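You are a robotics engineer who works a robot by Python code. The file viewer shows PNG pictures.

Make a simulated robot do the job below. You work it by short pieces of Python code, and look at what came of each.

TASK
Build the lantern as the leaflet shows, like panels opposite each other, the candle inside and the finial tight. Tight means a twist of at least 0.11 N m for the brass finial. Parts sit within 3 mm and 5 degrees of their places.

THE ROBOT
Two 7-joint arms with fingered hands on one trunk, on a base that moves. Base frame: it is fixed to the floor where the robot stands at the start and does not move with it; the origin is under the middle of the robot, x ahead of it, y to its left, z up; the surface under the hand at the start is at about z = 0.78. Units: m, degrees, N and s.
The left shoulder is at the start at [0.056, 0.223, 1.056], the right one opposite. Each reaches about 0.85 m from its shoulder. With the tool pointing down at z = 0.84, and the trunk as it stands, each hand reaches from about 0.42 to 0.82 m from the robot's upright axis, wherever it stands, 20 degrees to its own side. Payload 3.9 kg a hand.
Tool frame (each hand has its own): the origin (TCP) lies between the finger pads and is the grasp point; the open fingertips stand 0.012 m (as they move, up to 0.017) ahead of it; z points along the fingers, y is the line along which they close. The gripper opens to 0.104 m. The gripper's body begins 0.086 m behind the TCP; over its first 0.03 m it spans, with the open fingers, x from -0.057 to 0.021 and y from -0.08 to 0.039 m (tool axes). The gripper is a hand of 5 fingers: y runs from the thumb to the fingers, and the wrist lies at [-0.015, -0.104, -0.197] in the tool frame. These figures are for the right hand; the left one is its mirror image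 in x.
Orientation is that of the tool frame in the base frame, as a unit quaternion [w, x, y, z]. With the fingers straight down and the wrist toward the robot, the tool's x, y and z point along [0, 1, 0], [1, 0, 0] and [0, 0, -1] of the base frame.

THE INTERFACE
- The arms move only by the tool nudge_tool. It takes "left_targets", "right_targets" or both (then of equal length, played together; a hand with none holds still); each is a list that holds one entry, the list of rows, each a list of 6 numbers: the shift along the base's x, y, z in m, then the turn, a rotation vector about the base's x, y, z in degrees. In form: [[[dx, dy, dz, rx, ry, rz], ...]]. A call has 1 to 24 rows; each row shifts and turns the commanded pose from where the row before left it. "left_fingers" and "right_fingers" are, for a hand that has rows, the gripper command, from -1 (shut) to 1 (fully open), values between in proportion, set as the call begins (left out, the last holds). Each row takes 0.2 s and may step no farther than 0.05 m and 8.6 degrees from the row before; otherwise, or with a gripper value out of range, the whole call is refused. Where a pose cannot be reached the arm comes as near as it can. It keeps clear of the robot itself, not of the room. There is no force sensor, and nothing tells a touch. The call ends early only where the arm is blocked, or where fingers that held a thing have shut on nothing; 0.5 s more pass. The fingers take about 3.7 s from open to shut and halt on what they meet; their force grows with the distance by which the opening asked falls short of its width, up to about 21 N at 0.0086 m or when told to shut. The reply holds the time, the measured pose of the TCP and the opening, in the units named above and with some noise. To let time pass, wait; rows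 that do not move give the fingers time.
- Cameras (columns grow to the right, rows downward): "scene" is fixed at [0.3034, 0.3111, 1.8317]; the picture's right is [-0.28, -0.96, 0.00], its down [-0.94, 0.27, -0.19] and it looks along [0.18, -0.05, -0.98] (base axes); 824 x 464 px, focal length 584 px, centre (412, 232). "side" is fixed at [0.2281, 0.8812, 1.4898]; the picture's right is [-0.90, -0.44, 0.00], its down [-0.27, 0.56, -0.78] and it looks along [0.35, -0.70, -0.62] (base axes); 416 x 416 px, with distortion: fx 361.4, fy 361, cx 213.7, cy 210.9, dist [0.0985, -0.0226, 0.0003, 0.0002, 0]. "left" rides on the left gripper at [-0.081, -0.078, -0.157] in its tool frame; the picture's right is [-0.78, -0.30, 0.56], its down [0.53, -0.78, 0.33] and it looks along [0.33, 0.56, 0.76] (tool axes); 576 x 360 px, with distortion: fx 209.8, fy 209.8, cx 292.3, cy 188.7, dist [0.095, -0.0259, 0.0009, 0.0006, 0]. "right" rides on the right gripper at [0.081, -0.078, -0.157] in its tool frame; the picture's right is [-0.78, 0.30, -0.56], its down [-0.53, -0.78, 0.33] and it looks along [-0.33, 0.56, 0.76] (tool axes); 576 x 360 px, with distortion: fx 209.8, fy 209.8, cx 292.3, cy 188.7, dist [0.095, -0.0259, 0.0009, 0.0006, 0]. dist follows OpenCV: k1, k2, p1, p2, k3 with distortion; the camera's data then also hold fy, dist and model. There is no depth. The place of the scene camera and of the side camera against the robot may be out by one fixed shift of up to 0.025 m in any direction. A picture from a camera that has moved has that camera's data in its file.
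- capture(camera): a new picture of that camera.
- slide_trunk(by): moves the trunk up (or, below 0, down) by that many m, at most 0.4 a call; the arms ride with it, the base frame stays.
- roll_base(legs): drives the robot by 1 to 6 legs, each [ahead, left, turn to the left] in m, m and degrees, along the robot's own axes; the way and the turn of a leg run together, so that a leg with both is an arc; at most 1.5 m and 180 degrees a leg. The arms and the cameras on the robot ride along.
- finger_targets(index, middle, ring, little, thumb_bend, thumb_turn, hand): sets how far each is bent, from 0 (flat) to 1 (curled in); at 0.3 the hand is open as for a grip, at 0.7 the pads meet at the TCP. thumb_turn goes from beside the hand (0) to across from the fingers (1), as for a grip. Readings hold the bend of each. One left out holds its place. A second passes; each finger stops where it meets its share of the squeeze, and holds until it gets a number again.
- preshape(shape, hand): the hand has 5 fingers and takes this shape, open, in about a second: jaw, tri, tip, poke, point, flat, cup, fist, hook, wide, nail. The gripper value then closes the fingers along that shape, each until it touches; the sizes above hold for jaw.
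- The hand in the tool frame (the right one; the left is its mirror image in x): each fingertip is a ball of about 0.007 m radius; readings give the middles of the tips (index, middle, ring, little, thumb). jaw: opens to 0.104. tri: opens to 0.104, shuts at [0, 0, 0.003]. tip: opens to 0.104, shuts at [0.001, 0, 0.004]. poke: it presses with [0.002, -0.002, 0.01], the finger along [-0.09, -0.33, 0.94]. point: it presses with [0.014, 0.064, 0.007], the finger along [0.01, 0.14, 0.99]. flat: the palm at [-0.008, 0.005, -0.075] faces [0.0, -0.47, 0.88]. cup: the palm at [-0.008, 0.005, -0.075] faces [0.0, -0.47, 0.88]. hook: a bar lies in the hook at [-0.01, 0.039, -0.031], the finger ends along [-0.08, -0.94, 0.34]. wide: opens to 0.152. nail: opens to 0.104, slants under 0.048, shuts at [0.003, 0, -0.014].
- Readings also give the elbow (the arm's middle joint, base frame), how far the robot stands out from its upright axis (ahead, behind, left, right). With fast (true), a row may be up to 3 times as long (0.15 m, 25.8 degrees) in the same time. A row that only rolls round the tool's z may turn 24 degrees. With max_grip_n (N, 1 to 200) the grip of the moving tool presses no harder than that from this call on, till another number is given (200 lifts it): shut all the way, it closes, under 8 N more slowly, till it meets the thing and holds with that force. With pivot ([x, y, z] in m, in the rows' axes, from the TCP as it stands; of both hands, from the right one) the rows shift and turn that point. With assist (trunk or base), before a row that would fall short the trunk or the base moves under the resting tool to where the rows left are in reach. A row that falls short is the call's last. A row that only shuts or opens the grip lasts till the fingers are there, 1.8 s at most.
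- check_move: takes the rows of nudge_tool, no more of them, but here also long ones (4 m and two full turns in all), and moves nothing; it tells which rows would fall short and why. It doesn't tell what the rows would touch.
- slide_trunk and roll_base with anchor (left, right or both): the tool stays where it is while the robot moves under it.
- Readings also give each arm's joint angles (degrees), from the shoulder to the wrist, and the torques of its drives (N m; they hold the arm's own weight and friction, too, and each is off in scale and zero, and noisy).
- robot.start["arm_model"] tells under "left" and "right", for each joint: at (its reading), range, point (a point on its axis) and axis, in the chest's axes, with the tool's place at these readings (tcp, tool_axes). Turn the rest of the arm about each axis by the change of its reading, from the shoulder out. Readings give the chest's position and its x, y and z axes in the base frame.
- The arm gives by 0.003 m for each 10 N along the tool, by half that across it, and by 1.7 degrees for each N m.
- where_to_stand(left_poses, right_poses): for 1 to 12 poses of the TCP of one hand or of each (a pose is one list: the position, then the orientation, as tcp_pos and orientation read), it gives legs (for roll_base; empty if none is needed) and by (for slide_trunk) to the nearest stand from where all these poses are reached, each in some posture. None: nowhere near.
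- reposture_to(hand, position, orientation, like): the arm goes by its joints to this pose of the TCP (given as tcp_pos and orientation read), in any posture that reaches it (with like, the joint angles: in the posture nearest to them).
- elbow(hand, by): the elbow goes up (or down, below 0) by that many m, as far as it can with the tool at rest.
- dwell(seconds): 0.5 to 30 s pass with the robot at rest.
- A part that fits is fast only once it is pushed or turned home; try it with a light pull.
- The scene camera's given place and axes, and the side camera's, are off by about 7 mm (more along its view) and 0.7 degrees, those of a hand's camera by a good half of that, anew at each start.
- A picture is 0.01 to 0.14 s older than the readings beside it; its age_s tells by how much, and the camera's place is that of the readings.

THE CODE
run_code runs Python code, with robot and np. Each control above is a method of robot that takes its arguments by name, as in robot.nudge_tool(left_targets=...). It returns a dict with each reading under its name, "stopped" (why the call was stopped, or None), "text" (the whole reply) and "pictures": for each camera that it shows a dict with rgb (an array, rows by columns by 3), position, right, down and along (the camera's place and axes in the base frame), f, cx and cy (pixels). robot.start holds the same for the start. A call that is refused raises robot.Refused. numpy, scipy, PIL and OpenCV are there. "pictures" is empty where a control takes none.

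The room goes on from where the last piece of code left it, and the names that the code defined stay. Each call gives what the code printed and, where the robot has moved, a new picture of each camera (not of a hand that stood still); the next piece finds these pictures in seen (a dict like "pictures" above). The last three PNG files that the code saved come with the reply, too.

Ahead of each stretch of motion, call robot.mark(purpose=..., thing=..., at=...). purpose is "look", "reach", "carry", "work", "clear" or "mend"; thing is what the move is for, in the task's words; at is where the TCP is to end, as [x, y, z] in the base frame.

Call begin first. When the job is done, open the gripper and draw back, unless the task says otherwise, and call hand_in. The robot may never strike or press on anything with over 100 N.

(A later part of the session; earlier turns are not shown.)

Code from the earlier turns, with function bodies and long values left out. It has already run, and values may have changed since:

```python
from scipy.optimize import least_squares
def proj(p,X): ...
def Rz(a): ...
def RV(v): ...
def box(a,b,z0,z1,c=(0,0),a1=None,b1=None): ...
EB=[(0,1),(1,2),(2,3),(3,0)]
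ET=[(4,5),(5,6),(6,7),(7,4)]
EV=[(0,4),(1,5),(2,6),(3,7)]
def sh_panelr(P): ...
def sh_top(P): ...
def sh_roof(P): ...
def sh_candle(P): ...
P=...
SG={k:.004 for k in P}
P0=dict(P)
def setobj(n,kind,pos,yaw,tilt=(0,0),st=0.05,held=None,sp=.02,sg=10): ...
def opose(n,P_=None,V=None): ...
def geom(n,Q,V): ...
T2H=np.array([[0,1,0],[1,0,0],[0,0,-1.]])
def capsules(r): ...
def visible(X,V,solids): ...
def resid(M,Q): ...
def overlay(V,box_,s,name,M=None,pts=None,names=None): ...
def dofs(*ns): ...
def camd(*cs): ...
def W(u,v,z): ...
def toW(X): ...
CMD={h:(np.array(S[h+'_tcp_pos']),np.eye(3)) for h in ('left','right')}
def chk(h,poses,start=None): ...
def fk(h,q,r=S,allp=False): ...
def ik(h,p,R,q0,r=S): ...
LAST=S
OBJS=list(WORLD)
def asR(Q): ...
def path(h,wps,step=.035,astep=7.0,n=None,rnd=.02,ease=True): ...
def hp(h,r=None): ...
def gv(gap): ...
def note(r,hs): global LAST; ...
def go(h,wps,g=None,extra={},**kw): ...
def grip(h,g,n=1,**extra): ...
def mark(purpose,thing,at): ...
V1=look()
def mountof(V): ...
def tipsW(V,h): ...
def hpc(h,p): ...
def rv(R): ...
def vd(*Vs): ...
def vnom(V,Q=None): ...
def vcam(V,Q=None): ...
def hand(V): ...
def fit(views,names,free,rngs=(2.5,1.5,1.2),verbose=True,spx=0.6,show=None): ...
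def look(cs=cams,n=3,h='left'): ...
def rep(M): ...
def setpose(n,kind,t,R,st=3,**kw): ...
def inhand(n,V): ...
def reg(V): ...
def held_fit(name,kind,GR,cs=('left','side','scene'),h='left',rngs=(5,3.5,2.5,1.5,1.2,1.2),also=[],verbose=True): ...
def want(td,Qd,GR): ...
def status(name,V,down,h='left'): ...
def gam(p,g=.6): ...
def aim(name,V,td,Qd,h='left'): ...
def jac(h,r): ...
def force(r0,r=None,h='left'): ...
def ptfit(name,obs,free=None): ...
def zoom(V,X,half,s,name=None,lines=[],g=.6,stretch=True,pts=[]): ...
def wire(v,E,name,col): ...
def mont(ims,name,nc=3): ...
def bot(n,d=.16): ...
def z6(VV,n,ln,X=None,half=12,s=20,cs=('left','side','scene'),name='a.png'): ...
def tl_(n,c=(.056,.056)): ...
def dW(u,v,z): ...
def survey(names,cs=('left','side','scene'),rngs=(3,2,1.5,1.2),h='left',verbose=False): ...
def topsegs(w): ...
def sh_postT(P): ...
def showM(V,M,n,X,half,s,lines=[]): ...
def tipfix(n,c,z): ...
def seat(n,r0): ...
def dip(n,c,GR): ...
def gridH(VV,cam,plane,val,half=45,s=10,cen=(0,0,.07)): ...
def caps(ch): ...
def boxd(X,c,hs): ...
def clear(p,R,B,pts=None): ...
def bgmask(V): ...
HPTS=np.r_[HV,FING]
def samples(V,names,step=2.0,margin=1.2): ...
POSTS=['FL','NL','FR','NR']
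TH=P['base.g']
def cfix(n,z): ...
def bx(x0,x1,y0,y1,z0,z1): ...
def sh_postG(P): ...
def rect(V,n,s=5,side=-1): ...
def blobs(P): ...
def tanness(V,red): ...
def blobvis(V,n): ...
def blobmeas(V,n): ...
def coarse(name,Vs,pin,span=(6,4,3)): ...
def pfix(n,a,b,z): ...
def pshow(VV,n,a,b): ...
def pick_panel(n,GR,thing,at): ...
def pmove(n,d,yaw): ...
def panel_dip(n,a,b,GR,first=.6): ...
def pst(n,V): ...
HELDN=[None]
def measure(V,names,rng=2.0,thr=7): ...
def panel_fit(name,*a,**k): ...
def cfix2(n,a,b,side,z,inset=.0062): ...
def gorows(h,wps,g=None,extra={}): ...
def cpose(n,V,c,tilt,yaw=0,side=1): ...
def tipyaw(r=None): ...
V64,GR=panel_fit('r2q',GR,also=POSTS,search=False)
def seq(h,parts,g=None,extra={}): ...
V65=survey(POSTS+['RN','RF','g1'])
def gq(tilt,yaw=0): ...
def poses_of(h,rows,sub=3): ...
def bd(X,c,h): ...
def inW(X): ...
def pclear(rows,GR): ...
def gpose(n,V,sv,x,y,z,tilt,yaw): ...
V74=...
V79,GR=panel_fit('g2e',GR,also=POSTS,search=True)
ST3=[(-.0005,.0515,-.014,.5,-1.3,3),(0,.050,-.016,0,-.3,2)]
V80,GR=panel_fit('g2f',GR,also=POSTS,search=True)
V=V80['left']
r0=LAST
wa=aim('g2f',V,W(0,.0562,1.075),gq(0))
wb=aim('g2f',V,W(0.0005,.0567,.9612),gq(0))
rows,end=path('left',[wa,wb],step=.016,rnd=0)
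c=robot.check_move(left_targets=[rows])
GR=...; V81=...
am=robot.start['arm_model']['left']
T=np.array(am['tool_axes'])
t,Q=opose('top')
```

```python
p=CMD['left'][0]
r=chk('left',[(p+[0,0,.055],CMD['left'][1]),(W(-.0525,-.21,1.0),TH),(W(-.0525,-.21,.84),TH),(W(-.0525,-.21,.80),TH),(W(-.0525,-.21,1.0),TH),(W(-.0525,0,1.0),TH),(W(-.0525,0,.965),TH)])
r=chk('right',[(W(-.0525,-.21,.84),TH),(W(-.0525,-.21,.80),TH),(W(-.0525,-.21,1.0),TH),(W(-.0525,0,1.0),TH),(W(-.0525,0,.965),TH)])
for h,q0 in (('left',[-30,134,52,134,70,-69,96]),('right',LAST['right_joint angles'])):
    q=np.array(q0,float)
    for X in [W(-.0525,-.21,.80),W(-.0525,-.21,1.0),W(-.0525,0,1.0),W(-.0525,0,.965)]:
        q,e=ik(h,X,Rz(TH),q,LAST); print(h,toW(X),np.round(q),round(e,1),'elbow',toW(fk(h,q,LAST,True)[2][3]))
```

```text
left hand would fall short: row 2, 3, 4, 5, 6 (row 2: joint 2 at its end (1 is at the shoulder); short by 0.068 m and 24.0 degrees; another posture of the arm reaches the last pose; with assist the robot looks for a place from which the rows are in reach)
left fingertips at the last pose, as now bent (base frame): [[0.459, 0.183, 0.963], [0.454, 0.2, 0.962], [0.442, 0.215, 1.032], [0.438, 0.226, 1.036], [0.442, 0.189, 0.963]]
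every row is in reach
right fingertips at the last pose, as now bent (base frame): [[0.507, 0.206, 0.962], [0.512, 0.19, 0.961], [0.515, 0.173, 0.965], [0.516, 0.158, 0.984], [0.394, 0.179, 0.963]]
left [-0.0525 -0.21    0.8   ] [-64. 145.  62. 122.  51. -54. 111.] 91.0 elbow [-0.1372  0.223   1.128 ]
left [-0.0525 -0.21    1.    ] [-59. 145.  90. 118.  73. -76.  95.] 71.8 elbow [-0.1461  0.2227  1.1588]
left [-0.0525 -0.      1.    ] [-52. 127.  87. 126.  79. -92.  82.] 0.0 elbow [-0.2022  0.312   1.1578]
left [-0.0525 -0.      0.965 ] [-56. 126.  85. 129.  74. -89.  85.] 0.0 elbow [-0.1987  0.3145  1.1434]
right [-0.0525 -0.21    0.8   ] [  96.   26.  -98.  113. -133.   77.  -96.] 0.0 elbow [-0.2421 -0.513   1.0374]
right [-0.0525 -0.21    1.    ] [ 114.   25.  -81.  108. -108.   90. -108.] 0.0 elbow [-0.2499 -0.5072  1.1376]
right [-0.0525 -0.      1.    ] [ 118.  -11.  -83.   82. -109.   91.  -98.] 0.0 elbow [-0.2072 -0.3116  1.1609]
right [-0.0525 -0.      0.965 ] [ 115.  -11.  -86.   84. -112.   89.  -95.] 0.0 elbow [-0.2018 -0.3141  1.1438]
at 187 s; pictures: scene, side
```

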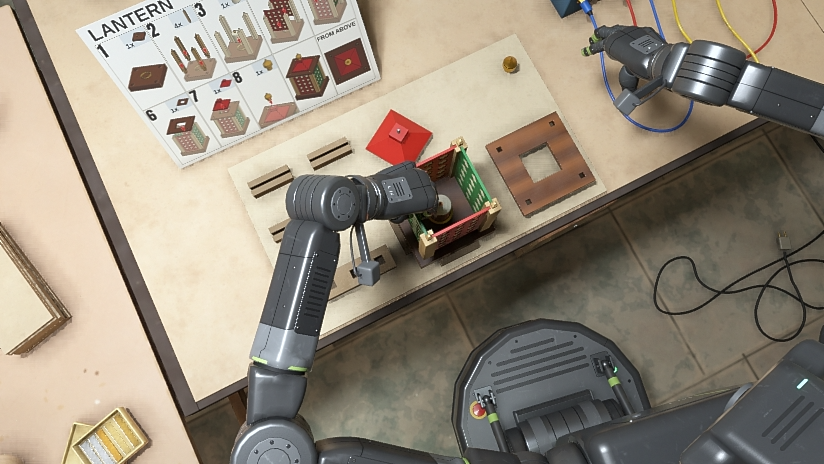

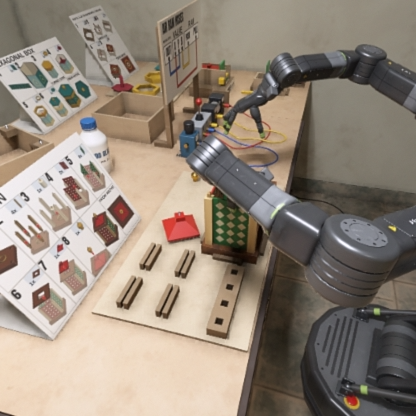

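```python
def segd(a,b,c,d):
    s=np.linspace(0,1,60)[:,None]; A=a+(b-a)*s; C=c+(d-c)*s; return np.linalg.norm(A[:,None]-C[None],axis=2).min()
cs_=vcam(V81['side'])['position']; cc_=vcam(V81['scene'])['position']
for X in [W(.17,.15,.9),W(.17,.15,1.0),W(.17,.15,1.08),W(.2,.10,1.0),W(.2,.10,1.06),W(.12,.2,1.06),W(.15,.12,1.1)]:
    q,e=ik('left',X,Rz(-55),np.array(LAST['left_joint angles']),LAST); pts=fk('left',q,LAST,True)[2]
    print(toW(X),np.round(q),round(e,1),'elbow',toW(pts[3]),'wrist',toW(pts[5]),[np.round([segd(c,W(a*.075,b*.075,.99),pts[3],pts[5]) for a in(1,-1) for b in (1,-1)],3) for c in (cs_,cc_)], segd(W(-.139,.087,1.17),W(-.156,-.015,1.2),pts[3],pts[5]))
print({k:(round(P[k]*1000,2),SG[k]) for k in P if k.startswith('right.') or k.startswith('left.')})
```

```text
[0.17 0.15 0.9 ] [-64. 135.  59.  46. 145. -67. -66.] 0.0 elbow [-0.1608  0.2741  1.1173] wrist [0.1407 0.2513 1.0971] [array([0.019, 0.075, 0.019, 0.074]), array([0.173, 0.294, 0.182, 0.3  ])] 0.19293980098780228
[0.17 0.15 1.  ] [-55. 141.  54.  37. 150. -78. -65.] 0.0 elbow [-0.1602  0.2501  1.1618] wrist [0.1407 0.2513 1.1971] [array([0.048, 0.01 , 0.039, 0.017]), array([0.157, 0.265, 0.158, 0.268])] 0.16326120608036754
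[0.17 0.15 1.08] [-58. 145.  90.  23. 119. -93. -59.] 5.3 elbow [-0.1481  0.2231  1.1636] wrist [0.1324 0.2511 1.275 ] [array([0.087, 0.03 , 0.062, 0.01 ]), array([0.14 , 0.242, 0.134, 0.243])] 0.13651191421308337
[0.2 0.1 1. ] [-64. 145.  79.  32. 129. -79. -58.] 7.8 elbow [-0.138   0.2215  1.1339] wrist [0.1583 0.2022 1.1946] [array([0.058, 0.004, 0.036, 0.023]), array([0.119, 0.231, 0.129, 0.243])] 0.1384599152938376
[0.2  0.1  1.06] [-61. 145.  90.  32. 120. -83. -54.] 17.8 elbow [-0.1428  0.2221  1.1496] wrist [0.1429 0.2039 1.2491] [array([0.084, 0.025, 0.052, 0.009]), array([0.117, 0.223, 0.127, 0.237])] 0.1354461154702881
[0.12 0.2  1.06] [-47. 130.  65.  46. 136. -86. -58.] 0.0 elbow [-0.2004  0.3018  1.173 ] wrist [0.0907 0.3013 1.2571] [array([0.053, 0.005, 0.033, 0.016]), array([0.203, 0.302, 0.206, 0.309])] 0.21567814203439495
[0.15 0.12 1.1 ] [-49. 145.  67.  32. 139. -89. -55.] 0.0 elbow [-0.1641  0.2291  1.1942] wrist [0.1208 0.2214 1.2971] [array([0.116, 0.061, 0.088, 0.035]), array([0.125, 0.222, 0.131, 0.233])] 0.14511788454769528
{'left.0': (np.float64(3.79), 0.003), 'left.1': (np.float64(-0.57), 0.003), 'left.2': (np.float64(-1.38), 0.003), 'left.3': (np.float64(-3.33), 0.006), 'left.4': (np.float64(3.65), 0.006), 'left.5': (np.float64(-1.68), 0.006), 'right.0': (np.float64(-0.1), 0.003), 'right.1': (np.float64(-1.97), 0.003), 'right.2': (np.float64(-0.19), 0.003), 'right.3': (np.float64(0.22), 0.006), 'right.4': (np.float64(0.8), 0.006), 'right.5': (np.float64(2.41), 0.006)}
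at 187 s; pictures: none, as the robot has not moved
```

```python
print(HPTS.shape,HPTS.min(0),HPTS.max(0))
for z0 in np.arange(-.01,.26,.02):
    m=(HPTS[:,2]>=z0)&(HPTS[:,2]<z0+.02)
    if m.any(): print(round(z0,2),m.sum(),np.round(HPTS[m].min(0)[:2],3),np.round(HPTS[m].max(0)[:2],3))
LB=[(np.array([0,0,.9683]),np.array([.075,.075,.005])),(np.array([0,0,.89]),np.array([.066,.066,.075]))]+[(np.array([a*.056,b*.056,.97]),np.array([.004,.004,.0095])) for a in(1,-1) for b in (1,-1)]
def lclear(h,p,R):
    X=inW((HPTS*([1,1,1] if h=='left' else [1,-1,1]))@R.T+p); return min(boxd(X,c,hs).min() for c,hs in LB)
t,Q=opose('roof'); pb=t+[0,0,.0405]
for h,yaw,q0 in (('left',-47.1,[-60,135,59,46,145,-67,-66]),('left',42.9,[-40,125,46,98,79,-54,57]),('right',42.9,[115,-11,-86,84,-112,89,-95])):
    for a,b in ((0,0),(-10,0),(10,0),(0,8),(-15,8),(15,8),(20,10)):
        R=Rz(yaw)@RV([a,b,0]); q,e=ik(h,pb,R,np.array(q0,float),LAST); R2=Rz(-32.15)@R; q2,e2=ik(h,W(0,0,1.02),R2,q,LAST)
        print(h,yaw,a,b,'clear',round(1000*lclear(h,pb,R)),np.round(q),round(e,1),np.round(q2),round(e2,1))
```

```text
(15387, 3) [-0.15   -0.105  -0.0114] [0.065  0.058  0.2125]
-0.01 552 [-0.051 -0.017] [0.052 0.017]
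0.01 1179 [-0.057 -0.02 ] [0.065 0.052]
0.03 1795 [-0.057 -0.021] [0.063 0.056]
0.05 1426 [-0.057 -0.022] [0.048 0.058]
0.07 969 [-0.057 -0.025] [0.04  0.058]
0.09 889 [-0.08  -0.025] [0.03  0.053]
0.11 951 [-0.117 -0.052] [0.003 0.048]
0.13 1334 [-0.125 -0.092] [-0.012  0.053]
0.15 1918 [-0.15 -0.1 ] [-0.037  0.058]
0.17 2083 [-0.15  -0.097] [-0.052  0.058]
0.19 1782 [-0.15  -0.105] [-0.062  0.055]
0.21 473 [-0.148 -0.095] [-0.077  0.045]
left -47.1 0 0 clear -4 [-63. 144.  50.  66. 142. -40. -42.] 0.0 [-40. 131.  59.  89. 144. -67. -51.] 0.0
left -47.1 -10 0 clear 12 [-64. 145.  47.  60. 157. -46. -49.] 8.2 [-40. 137.  53.  80. 155. -74. -55.] 0.0
left -47.1 10 0 clear -7 [-59. 143.  47.  76. 125. -30. -30.] 0.0 [-38. 127.  60.  98. 134. -60. -49.] 0.0
left -47.1 0 8 clear 8 [-64. 145.  55.  65. 130. -46. -33.] 8.5 [-42. 134.  64.  88. 136. -73. -45.] 0.0
left -47.1 -15 8 clear 34 [-64. 145.  50.  59. 150. -50. -42.] 27.1 [-43. 142.  56.  74. 151. -83. -50.] 0.0
left -47.1 15 8 clear -7 [-61. 145.  53.  76. 106. -39. -17.] 0.0 [-41. 128.  67. 101. 121. -64. -40.] 0.0
left -47.1 20 10 clear -15 [-62. 145.  55.  78.  94. -41.  -9.] 0.0 [-42. 127.  71. 105. 113. -64. -36.] 0.0
left 42.9 0 0 clear -4 [-64. 145.  61.  86.  66. -68. 101.] 25.3 [-41. 131.  72. 114.  83. -81.  75.] 0.0
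left 42.9 -10 0 clear -8 [-64. 145.  59.  87.  65. -64. 108.] 5.7 [-42. 125.  72. 116.  84. -73.  77.] 0.0
left 42.9 10 0 clear -1 [-64. 145.  62.  86.  67. -72.  95.] 45.5 [-41. 138.  72. 112.  82. -88.  73.] 0.0
left 42.9 0 8 clear 8 [-64. 145.  61.  81.  76. -66.  94.] 25.6 [-40. 134.  70. 107.  92. -81.  69.] 0.0
left 42.9 -15 8 clear -5 [-61. 145.  55.  83.  77. -56. 103.] 0.0 [-39. 125.  67. 110.  95. -69.  70.] 0.0
left 42.9 15 8 clear 22 [-64. 145.  63.  82.  75. -72.  87.] 56.9 [-42. 142.  71. 104.  88. -92.  66.] 0.0
left 42.9 20 10 clear 34 [-64. 145.  63.  81.  76. -74.  84.] 68.0 [-46. 145.  76. 101.  86. -99.  64.] 0.0
right 42.9 0 0 clear -4 [  96.  -21.  -91.   28.  -99.   46. -170.] 22.8 [ 106.  -18.  -65.   67. -129.  100. -116.] 0.0
right 42.9 -10 0 clear -9 [  96.  -21.  -90.   34. -113.   48. -164.] 24.8 [ 121.  -20.  -85.   59. -109.   92. -116.] 0.0
right 42.9 10 0 clear -2 [  96.  -21.  -91.   26.  -90.   45. -170.] 25.7 [  97.  -15.  -57.   74. -136.  100. -114.] 0.0
right 42.9 0 8 clear 7 [  97.  -21.  -91.   29.  -97.   50. -170.] 40.4 [ 113.  -18.  -73.   57. -112.   95. -118.] 0.0
right 42.9 -15 8 clear -5 [  96.  -21.  -90.   36. -116.   53. -164.] 43.9 [ 125.  -21.  -90.   55.  -98.   91. -121.] 16.4
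right 42.9 15 8 clear 18 [  95.  -21.  -87.   24.  -89.   49. -170.] 43.5 [ 113.   -8.  -77.   69. -103.   81. -107.] 0.0
right 42.9 20 10 clear 27 [  94.  -21.  -82.   22.  -90.   51. -170.] 49.8 [ 110.   -6.  -75.   71. -103.   80. -107.] 0.0
at 187 s; pictures: none, as the robot has not moved
```

```python
p=CMD['left'][0]+dW(0,-.0004,-.0005); ps=W(.14,.17,1.01)
mark('clear','green panel',ps)
seq('left',[([(p,None)],dict(n=3,ease=False)),([(p+[0,0,.012],None)],dict(n=1)),([(p+[0,0,.06],None),(ps,-62)],dict(step=.03))],g=gv(.022))
setobj('GL','panel',W(0,.056,P['base.z']+P['nh']),TH-90,st=1,sg=2,sp=.002); OBJS.append('GL'); HELDN[0]=None
V82=survey(POSTS+['GL','GRt','RN','RF','top'],cs=('left','side','scene','right'))
```

```text
rows 13
left t 191.0 W [0.139  0.1685 1.0117] err mm [-0.7 -1.7  1.7] deg [-0.19 -0.17  0.13] gap 0.0217 q [-54.3, 133.8, 65.4, 43.8, 140.0, -84.1, -65.8] tq [19.63, 4.95, 6.23, -1.7, 0.56, 0.3, -0.02]
FL top [0.0559 0.0559 0.9639] bot [0.0563 0.056  0.8139] yaw -89.53 {('side', 191.0): (17, 0.15), ('scene', 191.0): (44, 0.19)}
NL top [-0.0563  0.056   0.9638] bot [-0.0562  0.0561  0.8138] yaw -1.04 {('side', 191.0): (16, 0.14), ('scene', 191.0): (41, 0.11)}
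FR top [ 0.0557 -0.0555  0.9653] bot [ 0.0562 -0.0559  0.8153] yaw -179.32 {('scene', 191.0): (54, 0.15)}
NR top [-0.0564 -0.0556  0.9639] bot [-0.0564 -0.056   0.8139] yaw 88.76 {('scene', 191.0): (54, 0.1)}
GL top [0.0001 0.0561 0.9621] bot [0.0002 0.0562 0.8121] yaw -90.06 {('side', 191.0): (35, 0.06), ('scene', 191.0): (81, 0.12)}
GRt top [ 0.0004 -0.0565  0.9624] bot [ 0.0005 -0.0564  0.8124] yaw -89.88 {('scene', 191.0): (103, 0.07)}
RN top [-0.0564  0.      0.9618] bot [-0.0567  0.0001  0.8118] yaw 0.39 {('scene', 191.0): (81, 0.12)}
RF top [ 0.0556 -0.0003  0.9618] bot [ 0.0563 -0.0004  0.8118] yaw -0.24 {('scene', 191.0): (98, 0.09)}
top top [ 0.     -0.2097  0.8098] bot [ 0.0001 -0.2097  0.6598] yaw 0.09 {('scene', 191.0): (222, 0.09), ('right', 191.0): (353, 0.16)}
hand [0.1395 0.1691 1.0122] err [-0.5 -0.9  2.2] [-0.32 -0.03  0.04]
at 191 s; pictures: scene, left, side
```

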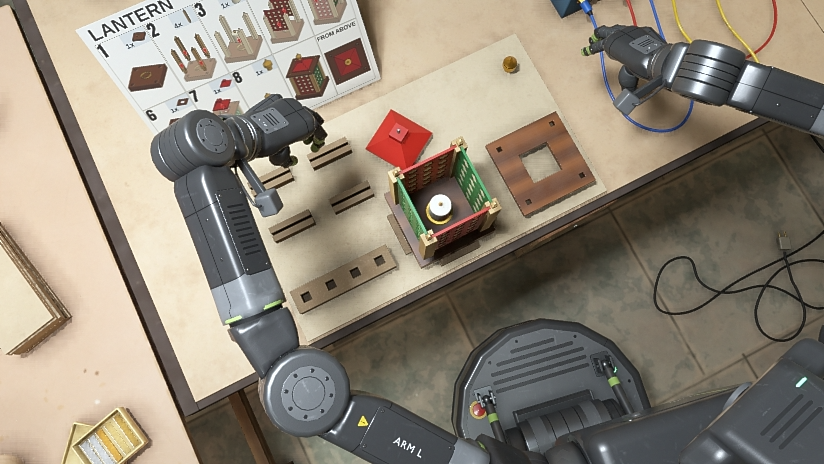

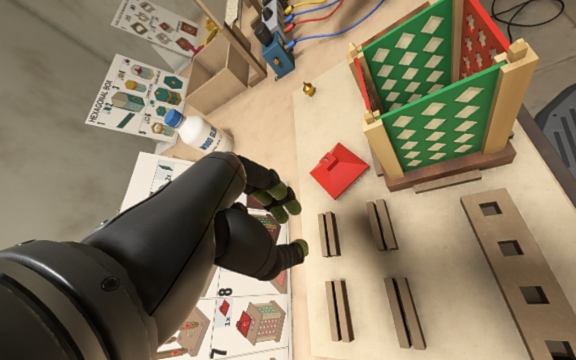

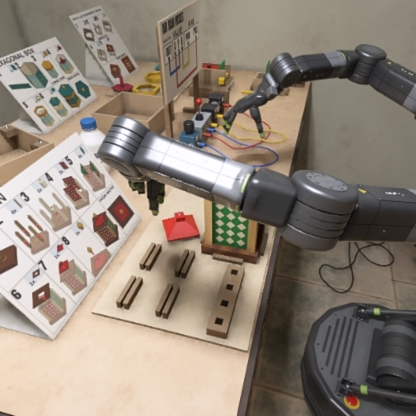

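```python
t,Q=opose('top'); pt=t+Q@[-.0525,0,-.008]
mark('reach','top plate',pt)
r=robot.preshape(shape='tri',hand='right'); note(r,['right'])
go('right',[(pt+[0,0,.06],None),(pt+[0,0,.032],TH)],g=gv(.060),step=.025)
print(LAST['right_fingertips'])
V83=survey(['top'],cs=('right','side','scene'),h='right'); G=inhand('top',V83['right']); print(G[0],rv(G[1]))
V=V83['right']; p,R=hand(V); tips=np.array(LAST['right_fingertips'])@T2H.T if False else np.array(LAST['right_fingertips'])[:,[1,0,2]]*[1,1,-1]
zoom(V,p,130,5,'a.png',lines=wire(box(.15,.15,-.01,0),ET+EV+EB,'top','cyan')+wire(box(.06,.06,-.01,0),ET+EV+EB,'top','cyan'),pts=tips@R.T+p)
```

```text
right t 191.9 W [ 0.0512 -0.3324  0.951 ] err mm [ 1.4 -2.6  0.3] deg [-0.32 -0.03  0.01] gap 0.1022 q [112.1, 34.1, -91.9, 90.7, -107.0, 69.9, -130.3] tq [17.3, -1.24, 6.32, -1.6, -0.55, -0.48, -0.01]
right t 194.4 W [-0.0532 -0.2112  0.8325] err mm [-0.5 -1.5 -1.3] deg [-0.32 -0.03 -0.04] gap 0.0604 q [104.1, 25.9, -99.7, 114.5, -126.7, 75.6, -95.0] tq [15.1, 0.37, 5.92, -0.83, -0.75, -0.09, -0.04]
[[0.0086, 0.0376, 0.0042], [-0.009, 0.0363, 0.0034], [-0.0251, -0.0067, -0.0551], [-0.0373, -0.009, -0.0622], [0.0001, -0.0372, 0.0031]]
top top [-0.0002 -0.2096  0.8099] bot [-0.0001 -0.2096  0.6599] yaw -0.0 {('right', 194.4): (201, 0.15), ('scene', 194.4): (164, 0.08)}
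hand [-0.0531 -0.2102  0.8337] err [-0.6 -0.4 -0.1] [-0.26 -0.12  0.06]
[ 0.0529  0.0006 -0.0239] [ 0.2747  0.11   -0.0652]
at 194 s; pictures: scene, right, side, a.png
```

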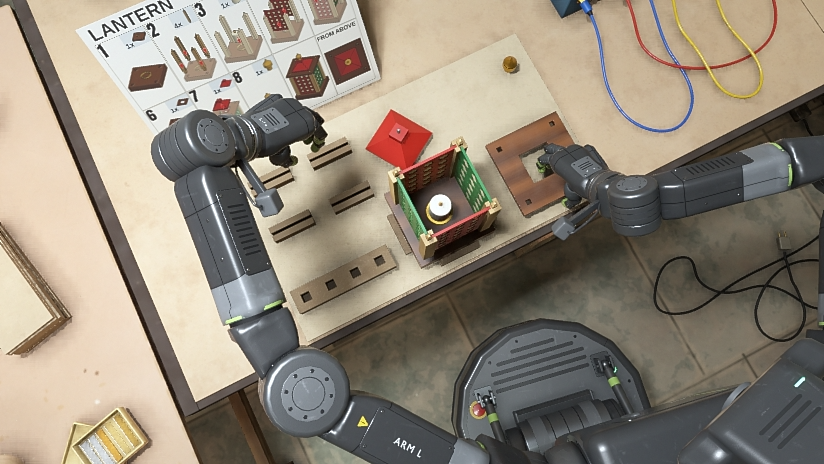

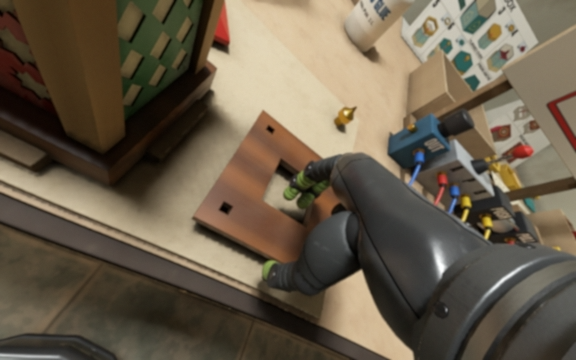

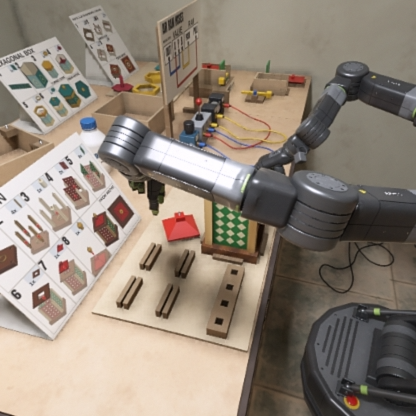

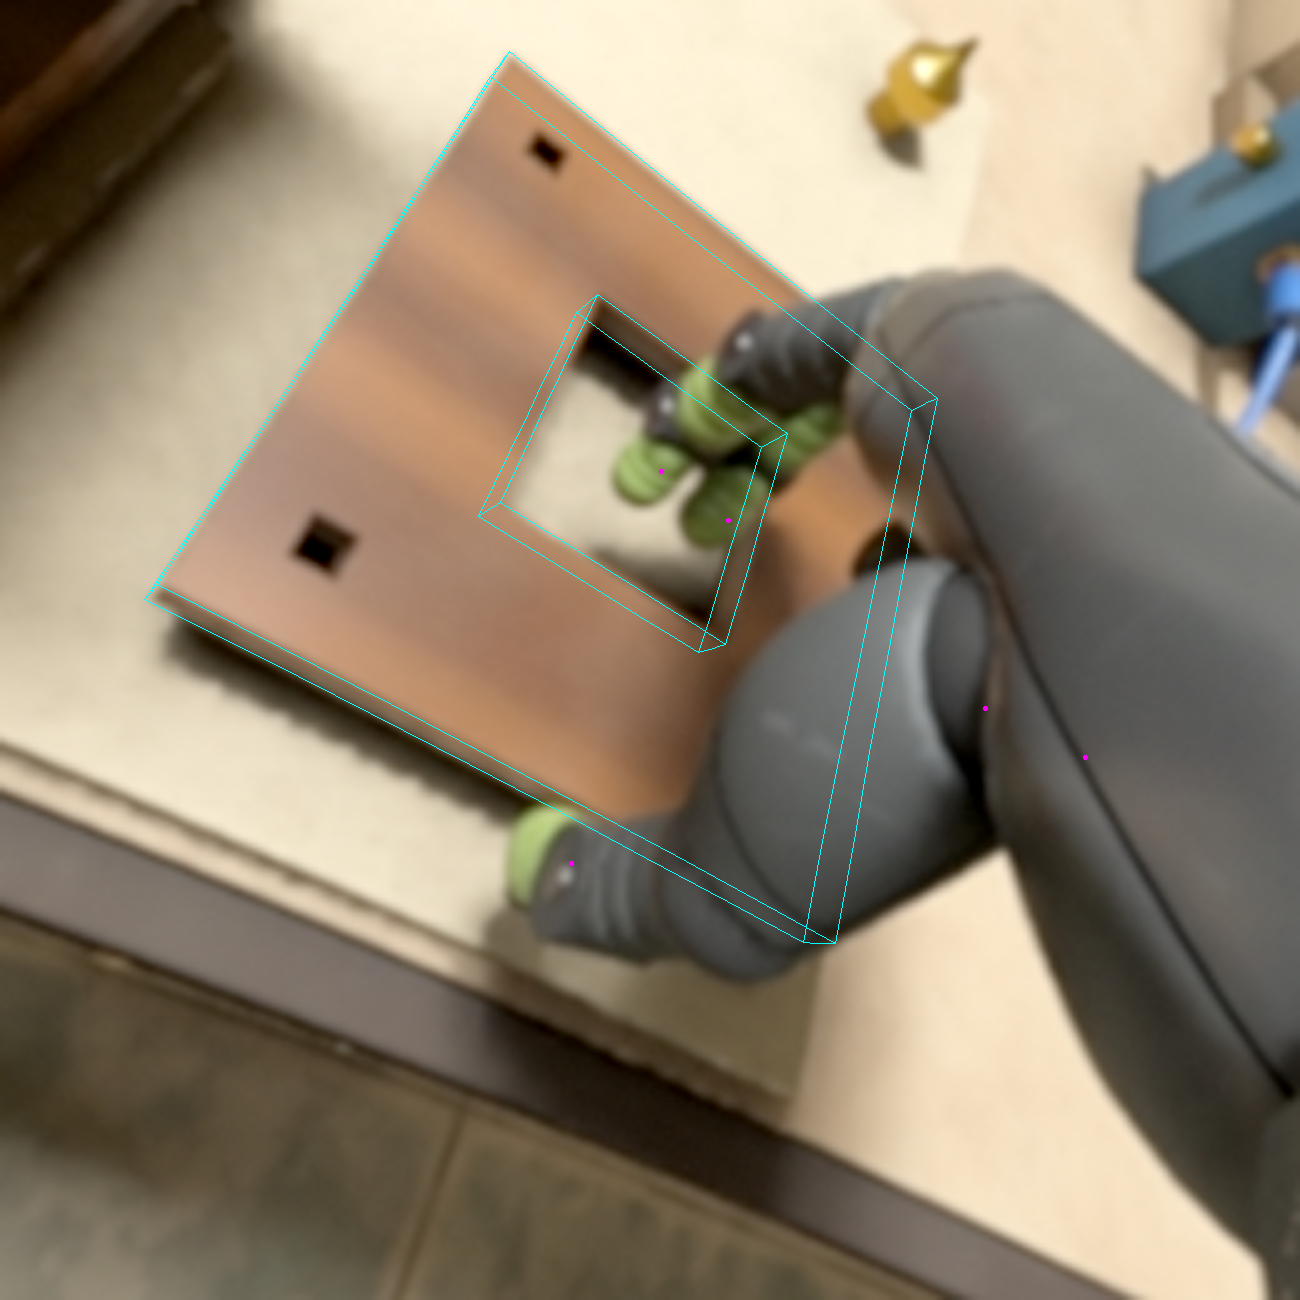

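```python
r0=LAST
go('right',[(CMD['right'][0]+dW(.0004,.0005,-.0307),None)],step=.016); force(r0,h='right')
V84=survey(['top'],cs=('right','side','scene'),h='right'); GT=inhand('top',V84['right']); print(GT[0],rv(GT[1]))
if abs(GT[0][0]-.0525)<.0015 and abs(GT[0][2]-.007)<.0016:
    grip('right',-1,n=1,max_grip_n=10)
    V85=survey(['top'],cs=('right','side','scene'),h='right'); GT=inhand('top',V85['right']); print(GT[0],rv(GT[1]))
    V=V85['right']; p,R=hand(V)
    zoom(V,p,130,4,'a.png',lines=wire(box(.15,.15,-.01,0),ET+EV+EB,'top','cyan')+wire(box(.06,.06,-.01,0),ET+EV+EB,'top','cyan'))
```

```text
right t 195.3 W [-0.0514 -0.2101  0.8034] err mm [ 0.8 -0.6  0.3] deg [-0.32 -0.03 -0.04] gap 0.0604 q [101.0, 25.3, -101.8, 113.9, -131.0, 74.4, -93.2] tq [15.18, -0.23, 5.85, -0.19, -0.82, -0.1, 0.06]
 force [-1.4  0.9  0. ] torque [-0.12 -0.37 -0.18]
top top [-0.     -0.2099  0.8094] bot [-0.     -0.2099  0.6594] yaw -0.02 {('right', 195.3): (211, 0.15), ('scene', 195.3): (162, 0.08)}
hand [-0.0534 -0.2093  0.8041] err [-1.3 -0.   1. ] [-0.29  0.01  0.05]
[ 0.0534 -0.0006  0.0053] [ 0.3016 -0.0045 -0.0739]
at 195 s; pictures: scene, right, side
```

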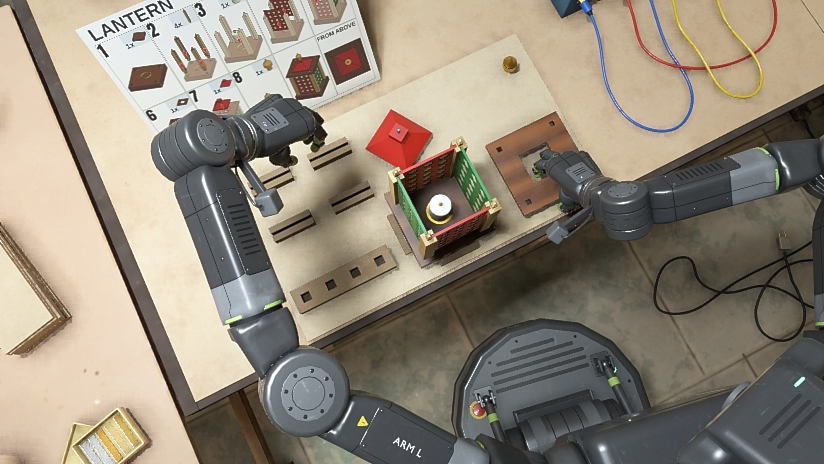

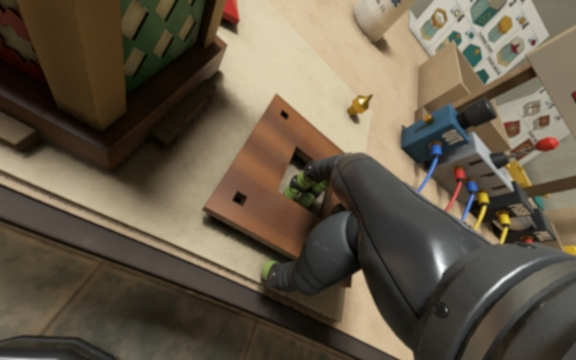

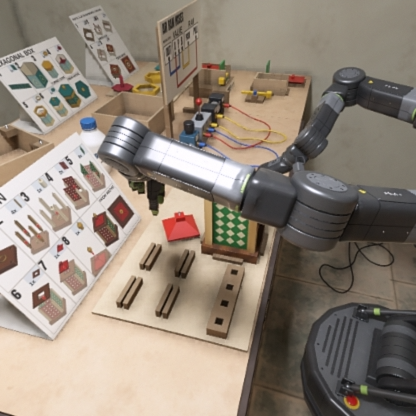

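```python
go('right',[(CMD['right'][0]+dW(.0005,0,-.001),None)],g=-1,n=4,ease=False,extra=dict(max_grip_n=10)); print(LAST['right_fingertips'],LAST['right_bend'])
SG['top.a']=SG['top.b']=2
V85=survey(['top'],cs=('right','side','scene'),h='right'); GT=inhand('top',V85['right']); print(GT[0],rv(GT[1]))
V=V85['right']; p,R=hand(V)
zoom(V,p,130,4,'a.png',lines=wire(box(.15,.15,-.01,0),ET+EV+EB,'top','cyan')+wire(box(.06,.06,-.01,0),ET+EV+EB,'top','cyan'))
```

```text
right t 197.6 W [-0.0524 -0.2096  0.8034] err mm [-0.8 -0.4  1.3] deg [-0.31 -0.19 -0.13] gap 0.0258 q [100.9, 25.3, -101.8, 113.8, -131.1, 74.3, -93.2] tq [15.18, -0.07, 6.24, 0.15, -0.71, -0.12, 0.02]
[[0.0087, 0.0171, 0.0032], [-0.0086, 0.013, 0.0016], [-0.023, -0.0063, -0.0634], [-0.0367, -0.0076, -0.0692], [0.0001, -0.0183, 0.0016]] [0.62, 0.67, 1.0, 1.0, 0.59, 1.0]
top top [ 0.0016 -0.2103  0.8101] bot [-0.0052 -0.2102  0.6603] yaw 1.73 {('right', 197.6): (128, 0.19), ('scene', 197.6): (151, 0.38)}
hand [-0.0532 -0.2097  0.8041] err [-1.6 -0.3  2.1] [-0.29 -0.05 -0.  ]
[ 0.0548 -0.0006  0.0059] [0.3569 2.6419 1.7415]
at 198 s; pictures: scene, right, side, a.png
```

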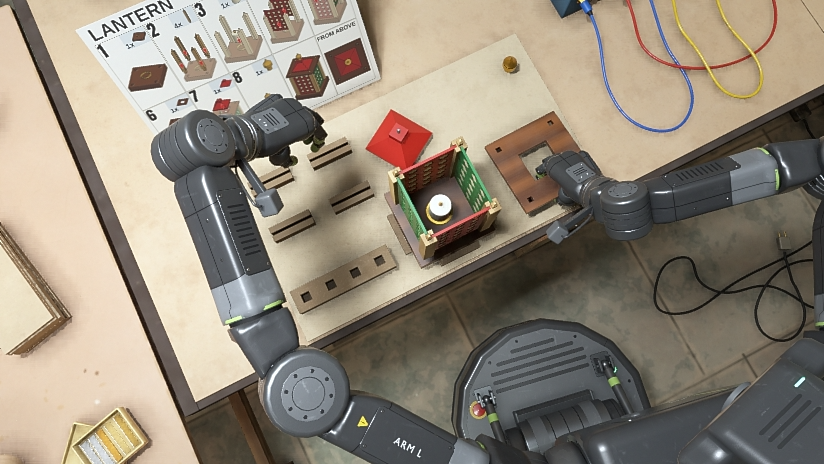

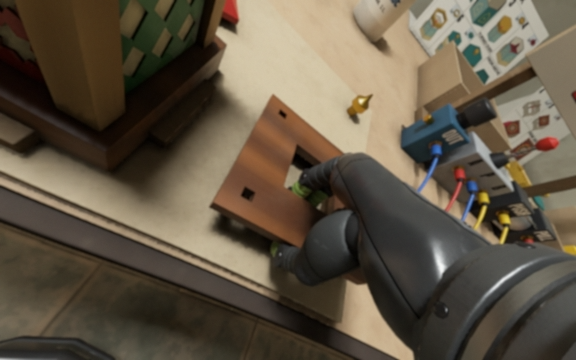

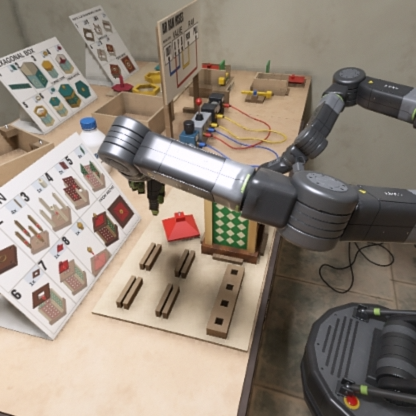

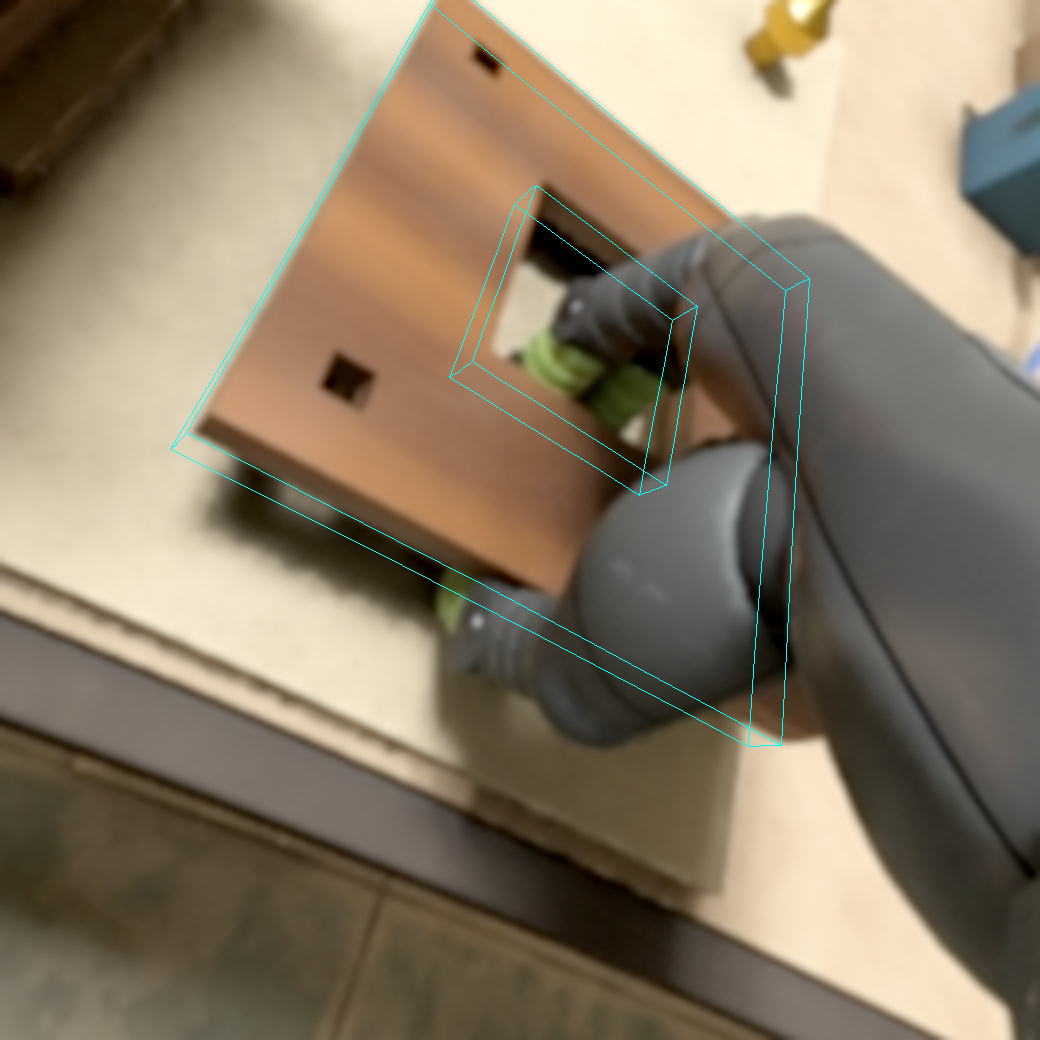

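```python
V=V85['right']; cam=vcam(V); p,R=hand(V); u0=proj(cam,p)[0]; x0,y0=int(u0[0]-130),int(u0[1]-130)
obs=[((-.075,.075,0),(208,412)),((-.056,.056,0),(348,379)),((.056,.056,0),(487,58)),((.03,.03,0),(543,181)),((-.03,.03,0),(489,351))]
def pnp(n,items,pri=None):
    t0,Q0=opose(n)
    def f(x):
        t=t0+x[:3]*1e-3; Q=RV(x[3:])@Q0
        return np.r_[np.concatenate([proj(c,t+Q@np.array(X))[0]-u for c,X,u in items]),x*.02]
    s=least_squares(f,np.zeros(6)); print(np.round(s.x,1),np.round(s.fun,1)); return t0+s.x[:3]*1e-3,RV(s.x[3:])@Q0
t,Q=pnp('top',[(cam,X,np.array(u)/4+[x0,y0]) for X,u in obs])
setpose('topa','top',t,Q,sp=.004,sg=4); OBJS.remove('top')
for V_ in V85.values(): V_['objs']=[n if n!='top' else 'topa' for n in V_['objs']]
print(SG['tt']); SG['tt']=.002; P['tt']=P0['tt']=.0085
Vs=list(V85.values()); fit(Vs,['topa'],dofs('topa'),rngs=(3,2,1.5),verbose=False)
M=fit(Vs,OBJS+['topa'],dofs('topa')+vd(*Vs)+['tt'],rngs=(1.5,1.2,1.2)); rep([m for m in M if m['n']=='topa'])
GT=status('topa',V,0,'right')
Ls=wire(box(.15,.15,-P['tt'],0),ET+EV+EB,'topa','cyan')+wire(box(.06,.06,-P['tt'],0),ET+EV+EB,'topa','cyan')
mont([zoom(V,p,100,4,lines=Ls),zoom(V,p,100,4,g=.45),zoom(V85['scene'],opose('topa')[0],66,6,lines=Ls)],'a.png',2)
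```

```text
[-0.5  0.2  4.2  1.5  4.4 -0.1] [-0.  -0.3  0.   0.5  0.2  0.2 -0.2 -0.4  0.1 -0.  -0.   0.   0.1  0.   0.1 -0. ]
0.004
n 1665 med|e| 0.112
topa x=543.99(0.17) y=-4.61(0.10) z=815.53(0.34) a=0.10(0.17) b=6.61(0.14) g=12.35(0.08)
v103 0=-0.43(0.22) 1=-0.62(0.19) 2=-0.05(0.23) 3=0.21(0.80) 4=-0.47(0.89) 5=-0.63(0.79)
dims tt=8.50(2.00)
{('right', 197.6): (181, 0.08), ('scene', 197.6): (158, 0.11)}
topa in hand [ 0.0547 -0.0001  0.0115] [0.29 6.66 1.57] | top [ 0.0018 -0.2097  0.8155] bottom [ 0.0018 -0.2097  0.8155] yaw 1.59 | hand err [-1.3 -0.3  1.9] [-0.28 -0.05  0.03]
at 198 s; pictures: a.png
```

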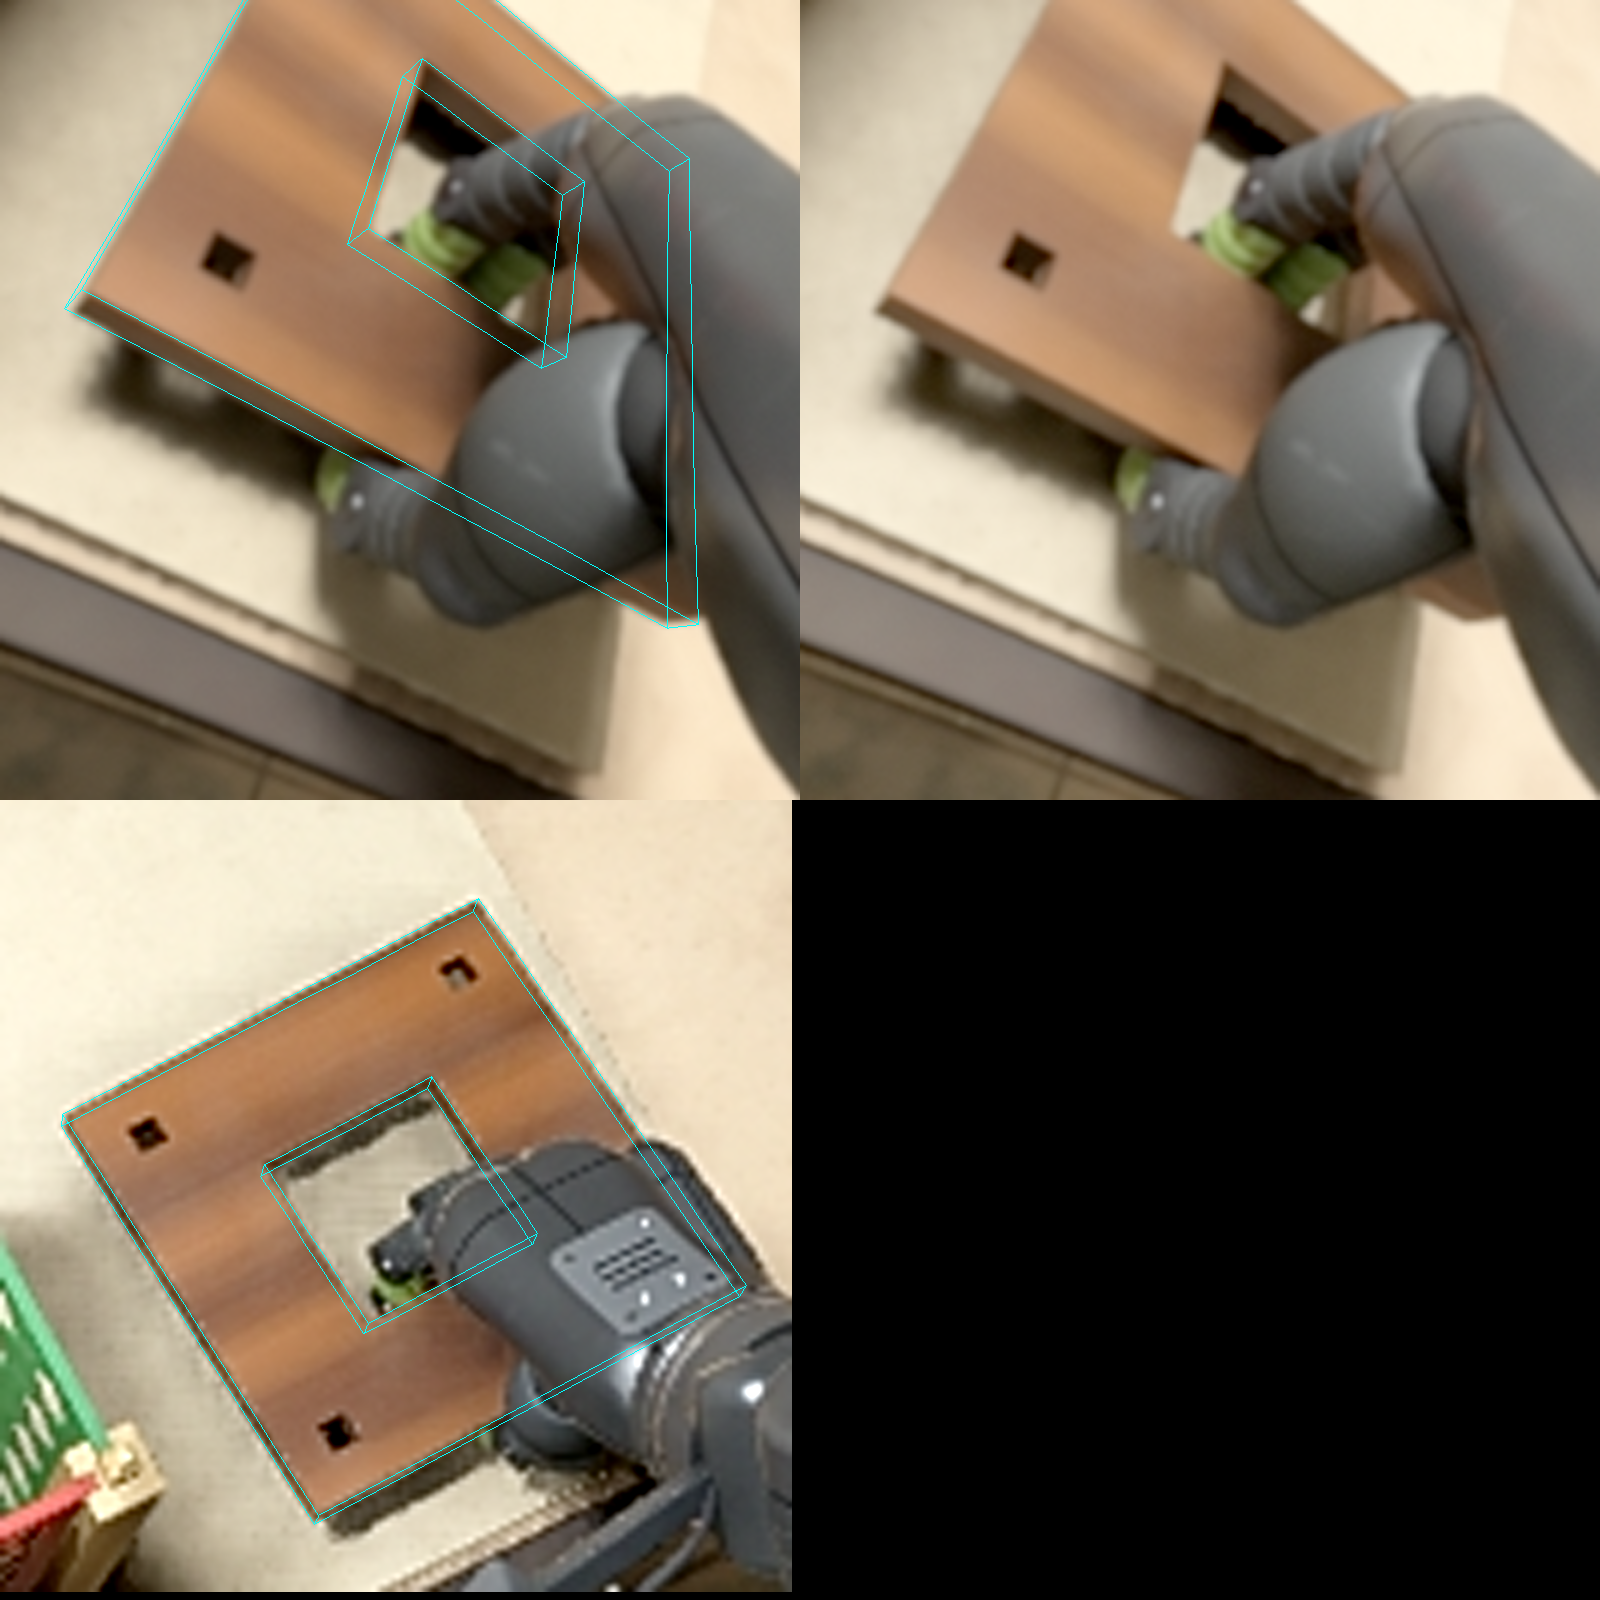

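```python
P['tt']=P0['tt']=.008
def tipsW(V,h):
    p,R=(hand(V) if V['cam']==h else V['hands'][h]); return (np.array(V['r'][h+'_fingertips'])[:,[1,0,2]]*[1,1,-1])@R.T+p
def tipcirc(V,T,r=.007):
    c=vcam(V)['position']; L=[]
    for X in T:
        d=X-c; d/=np.linalg.norm(d); a=np.cross(d,[0,0,1]); a/=np.linalg.norm(a); b=np.cross(d,a); q=[X+r*(a*np.cos(w)+b*np.sin(w)) for w in np.linspace(0,2*np.pi,17)]
        L+=[(q[i],q[i+1],'magenta') for i in range(16)]; L.append((X,X-[0,0,.007],'cyan'))
    return L
ims=[]
for V,h,hf in ((V82['left'],'left',56),(V83['right'],'right',64),(V85['right'],'right',64)):
    T=tipsW(V,h)[[0,1,4]]; ims.append(zoom(V,(T[0]+T[2])/2,hf,5,lines=tipcirc(V,T)).resize((560,560)))
for VV,h in ((V65,'left'),(V74,'left'),(V82,'right')):
    T=tipsW(VV[h],h)[[0,1,4]]; ims.append(zoom(VV['side'],(T[0]+T[2])/2+[0,0,.015],28,10,lines=tipcirc(VV['side'],T)))
mont(ims,'a.png',3)
```

```text
at 198 s; pictures: a.png
```

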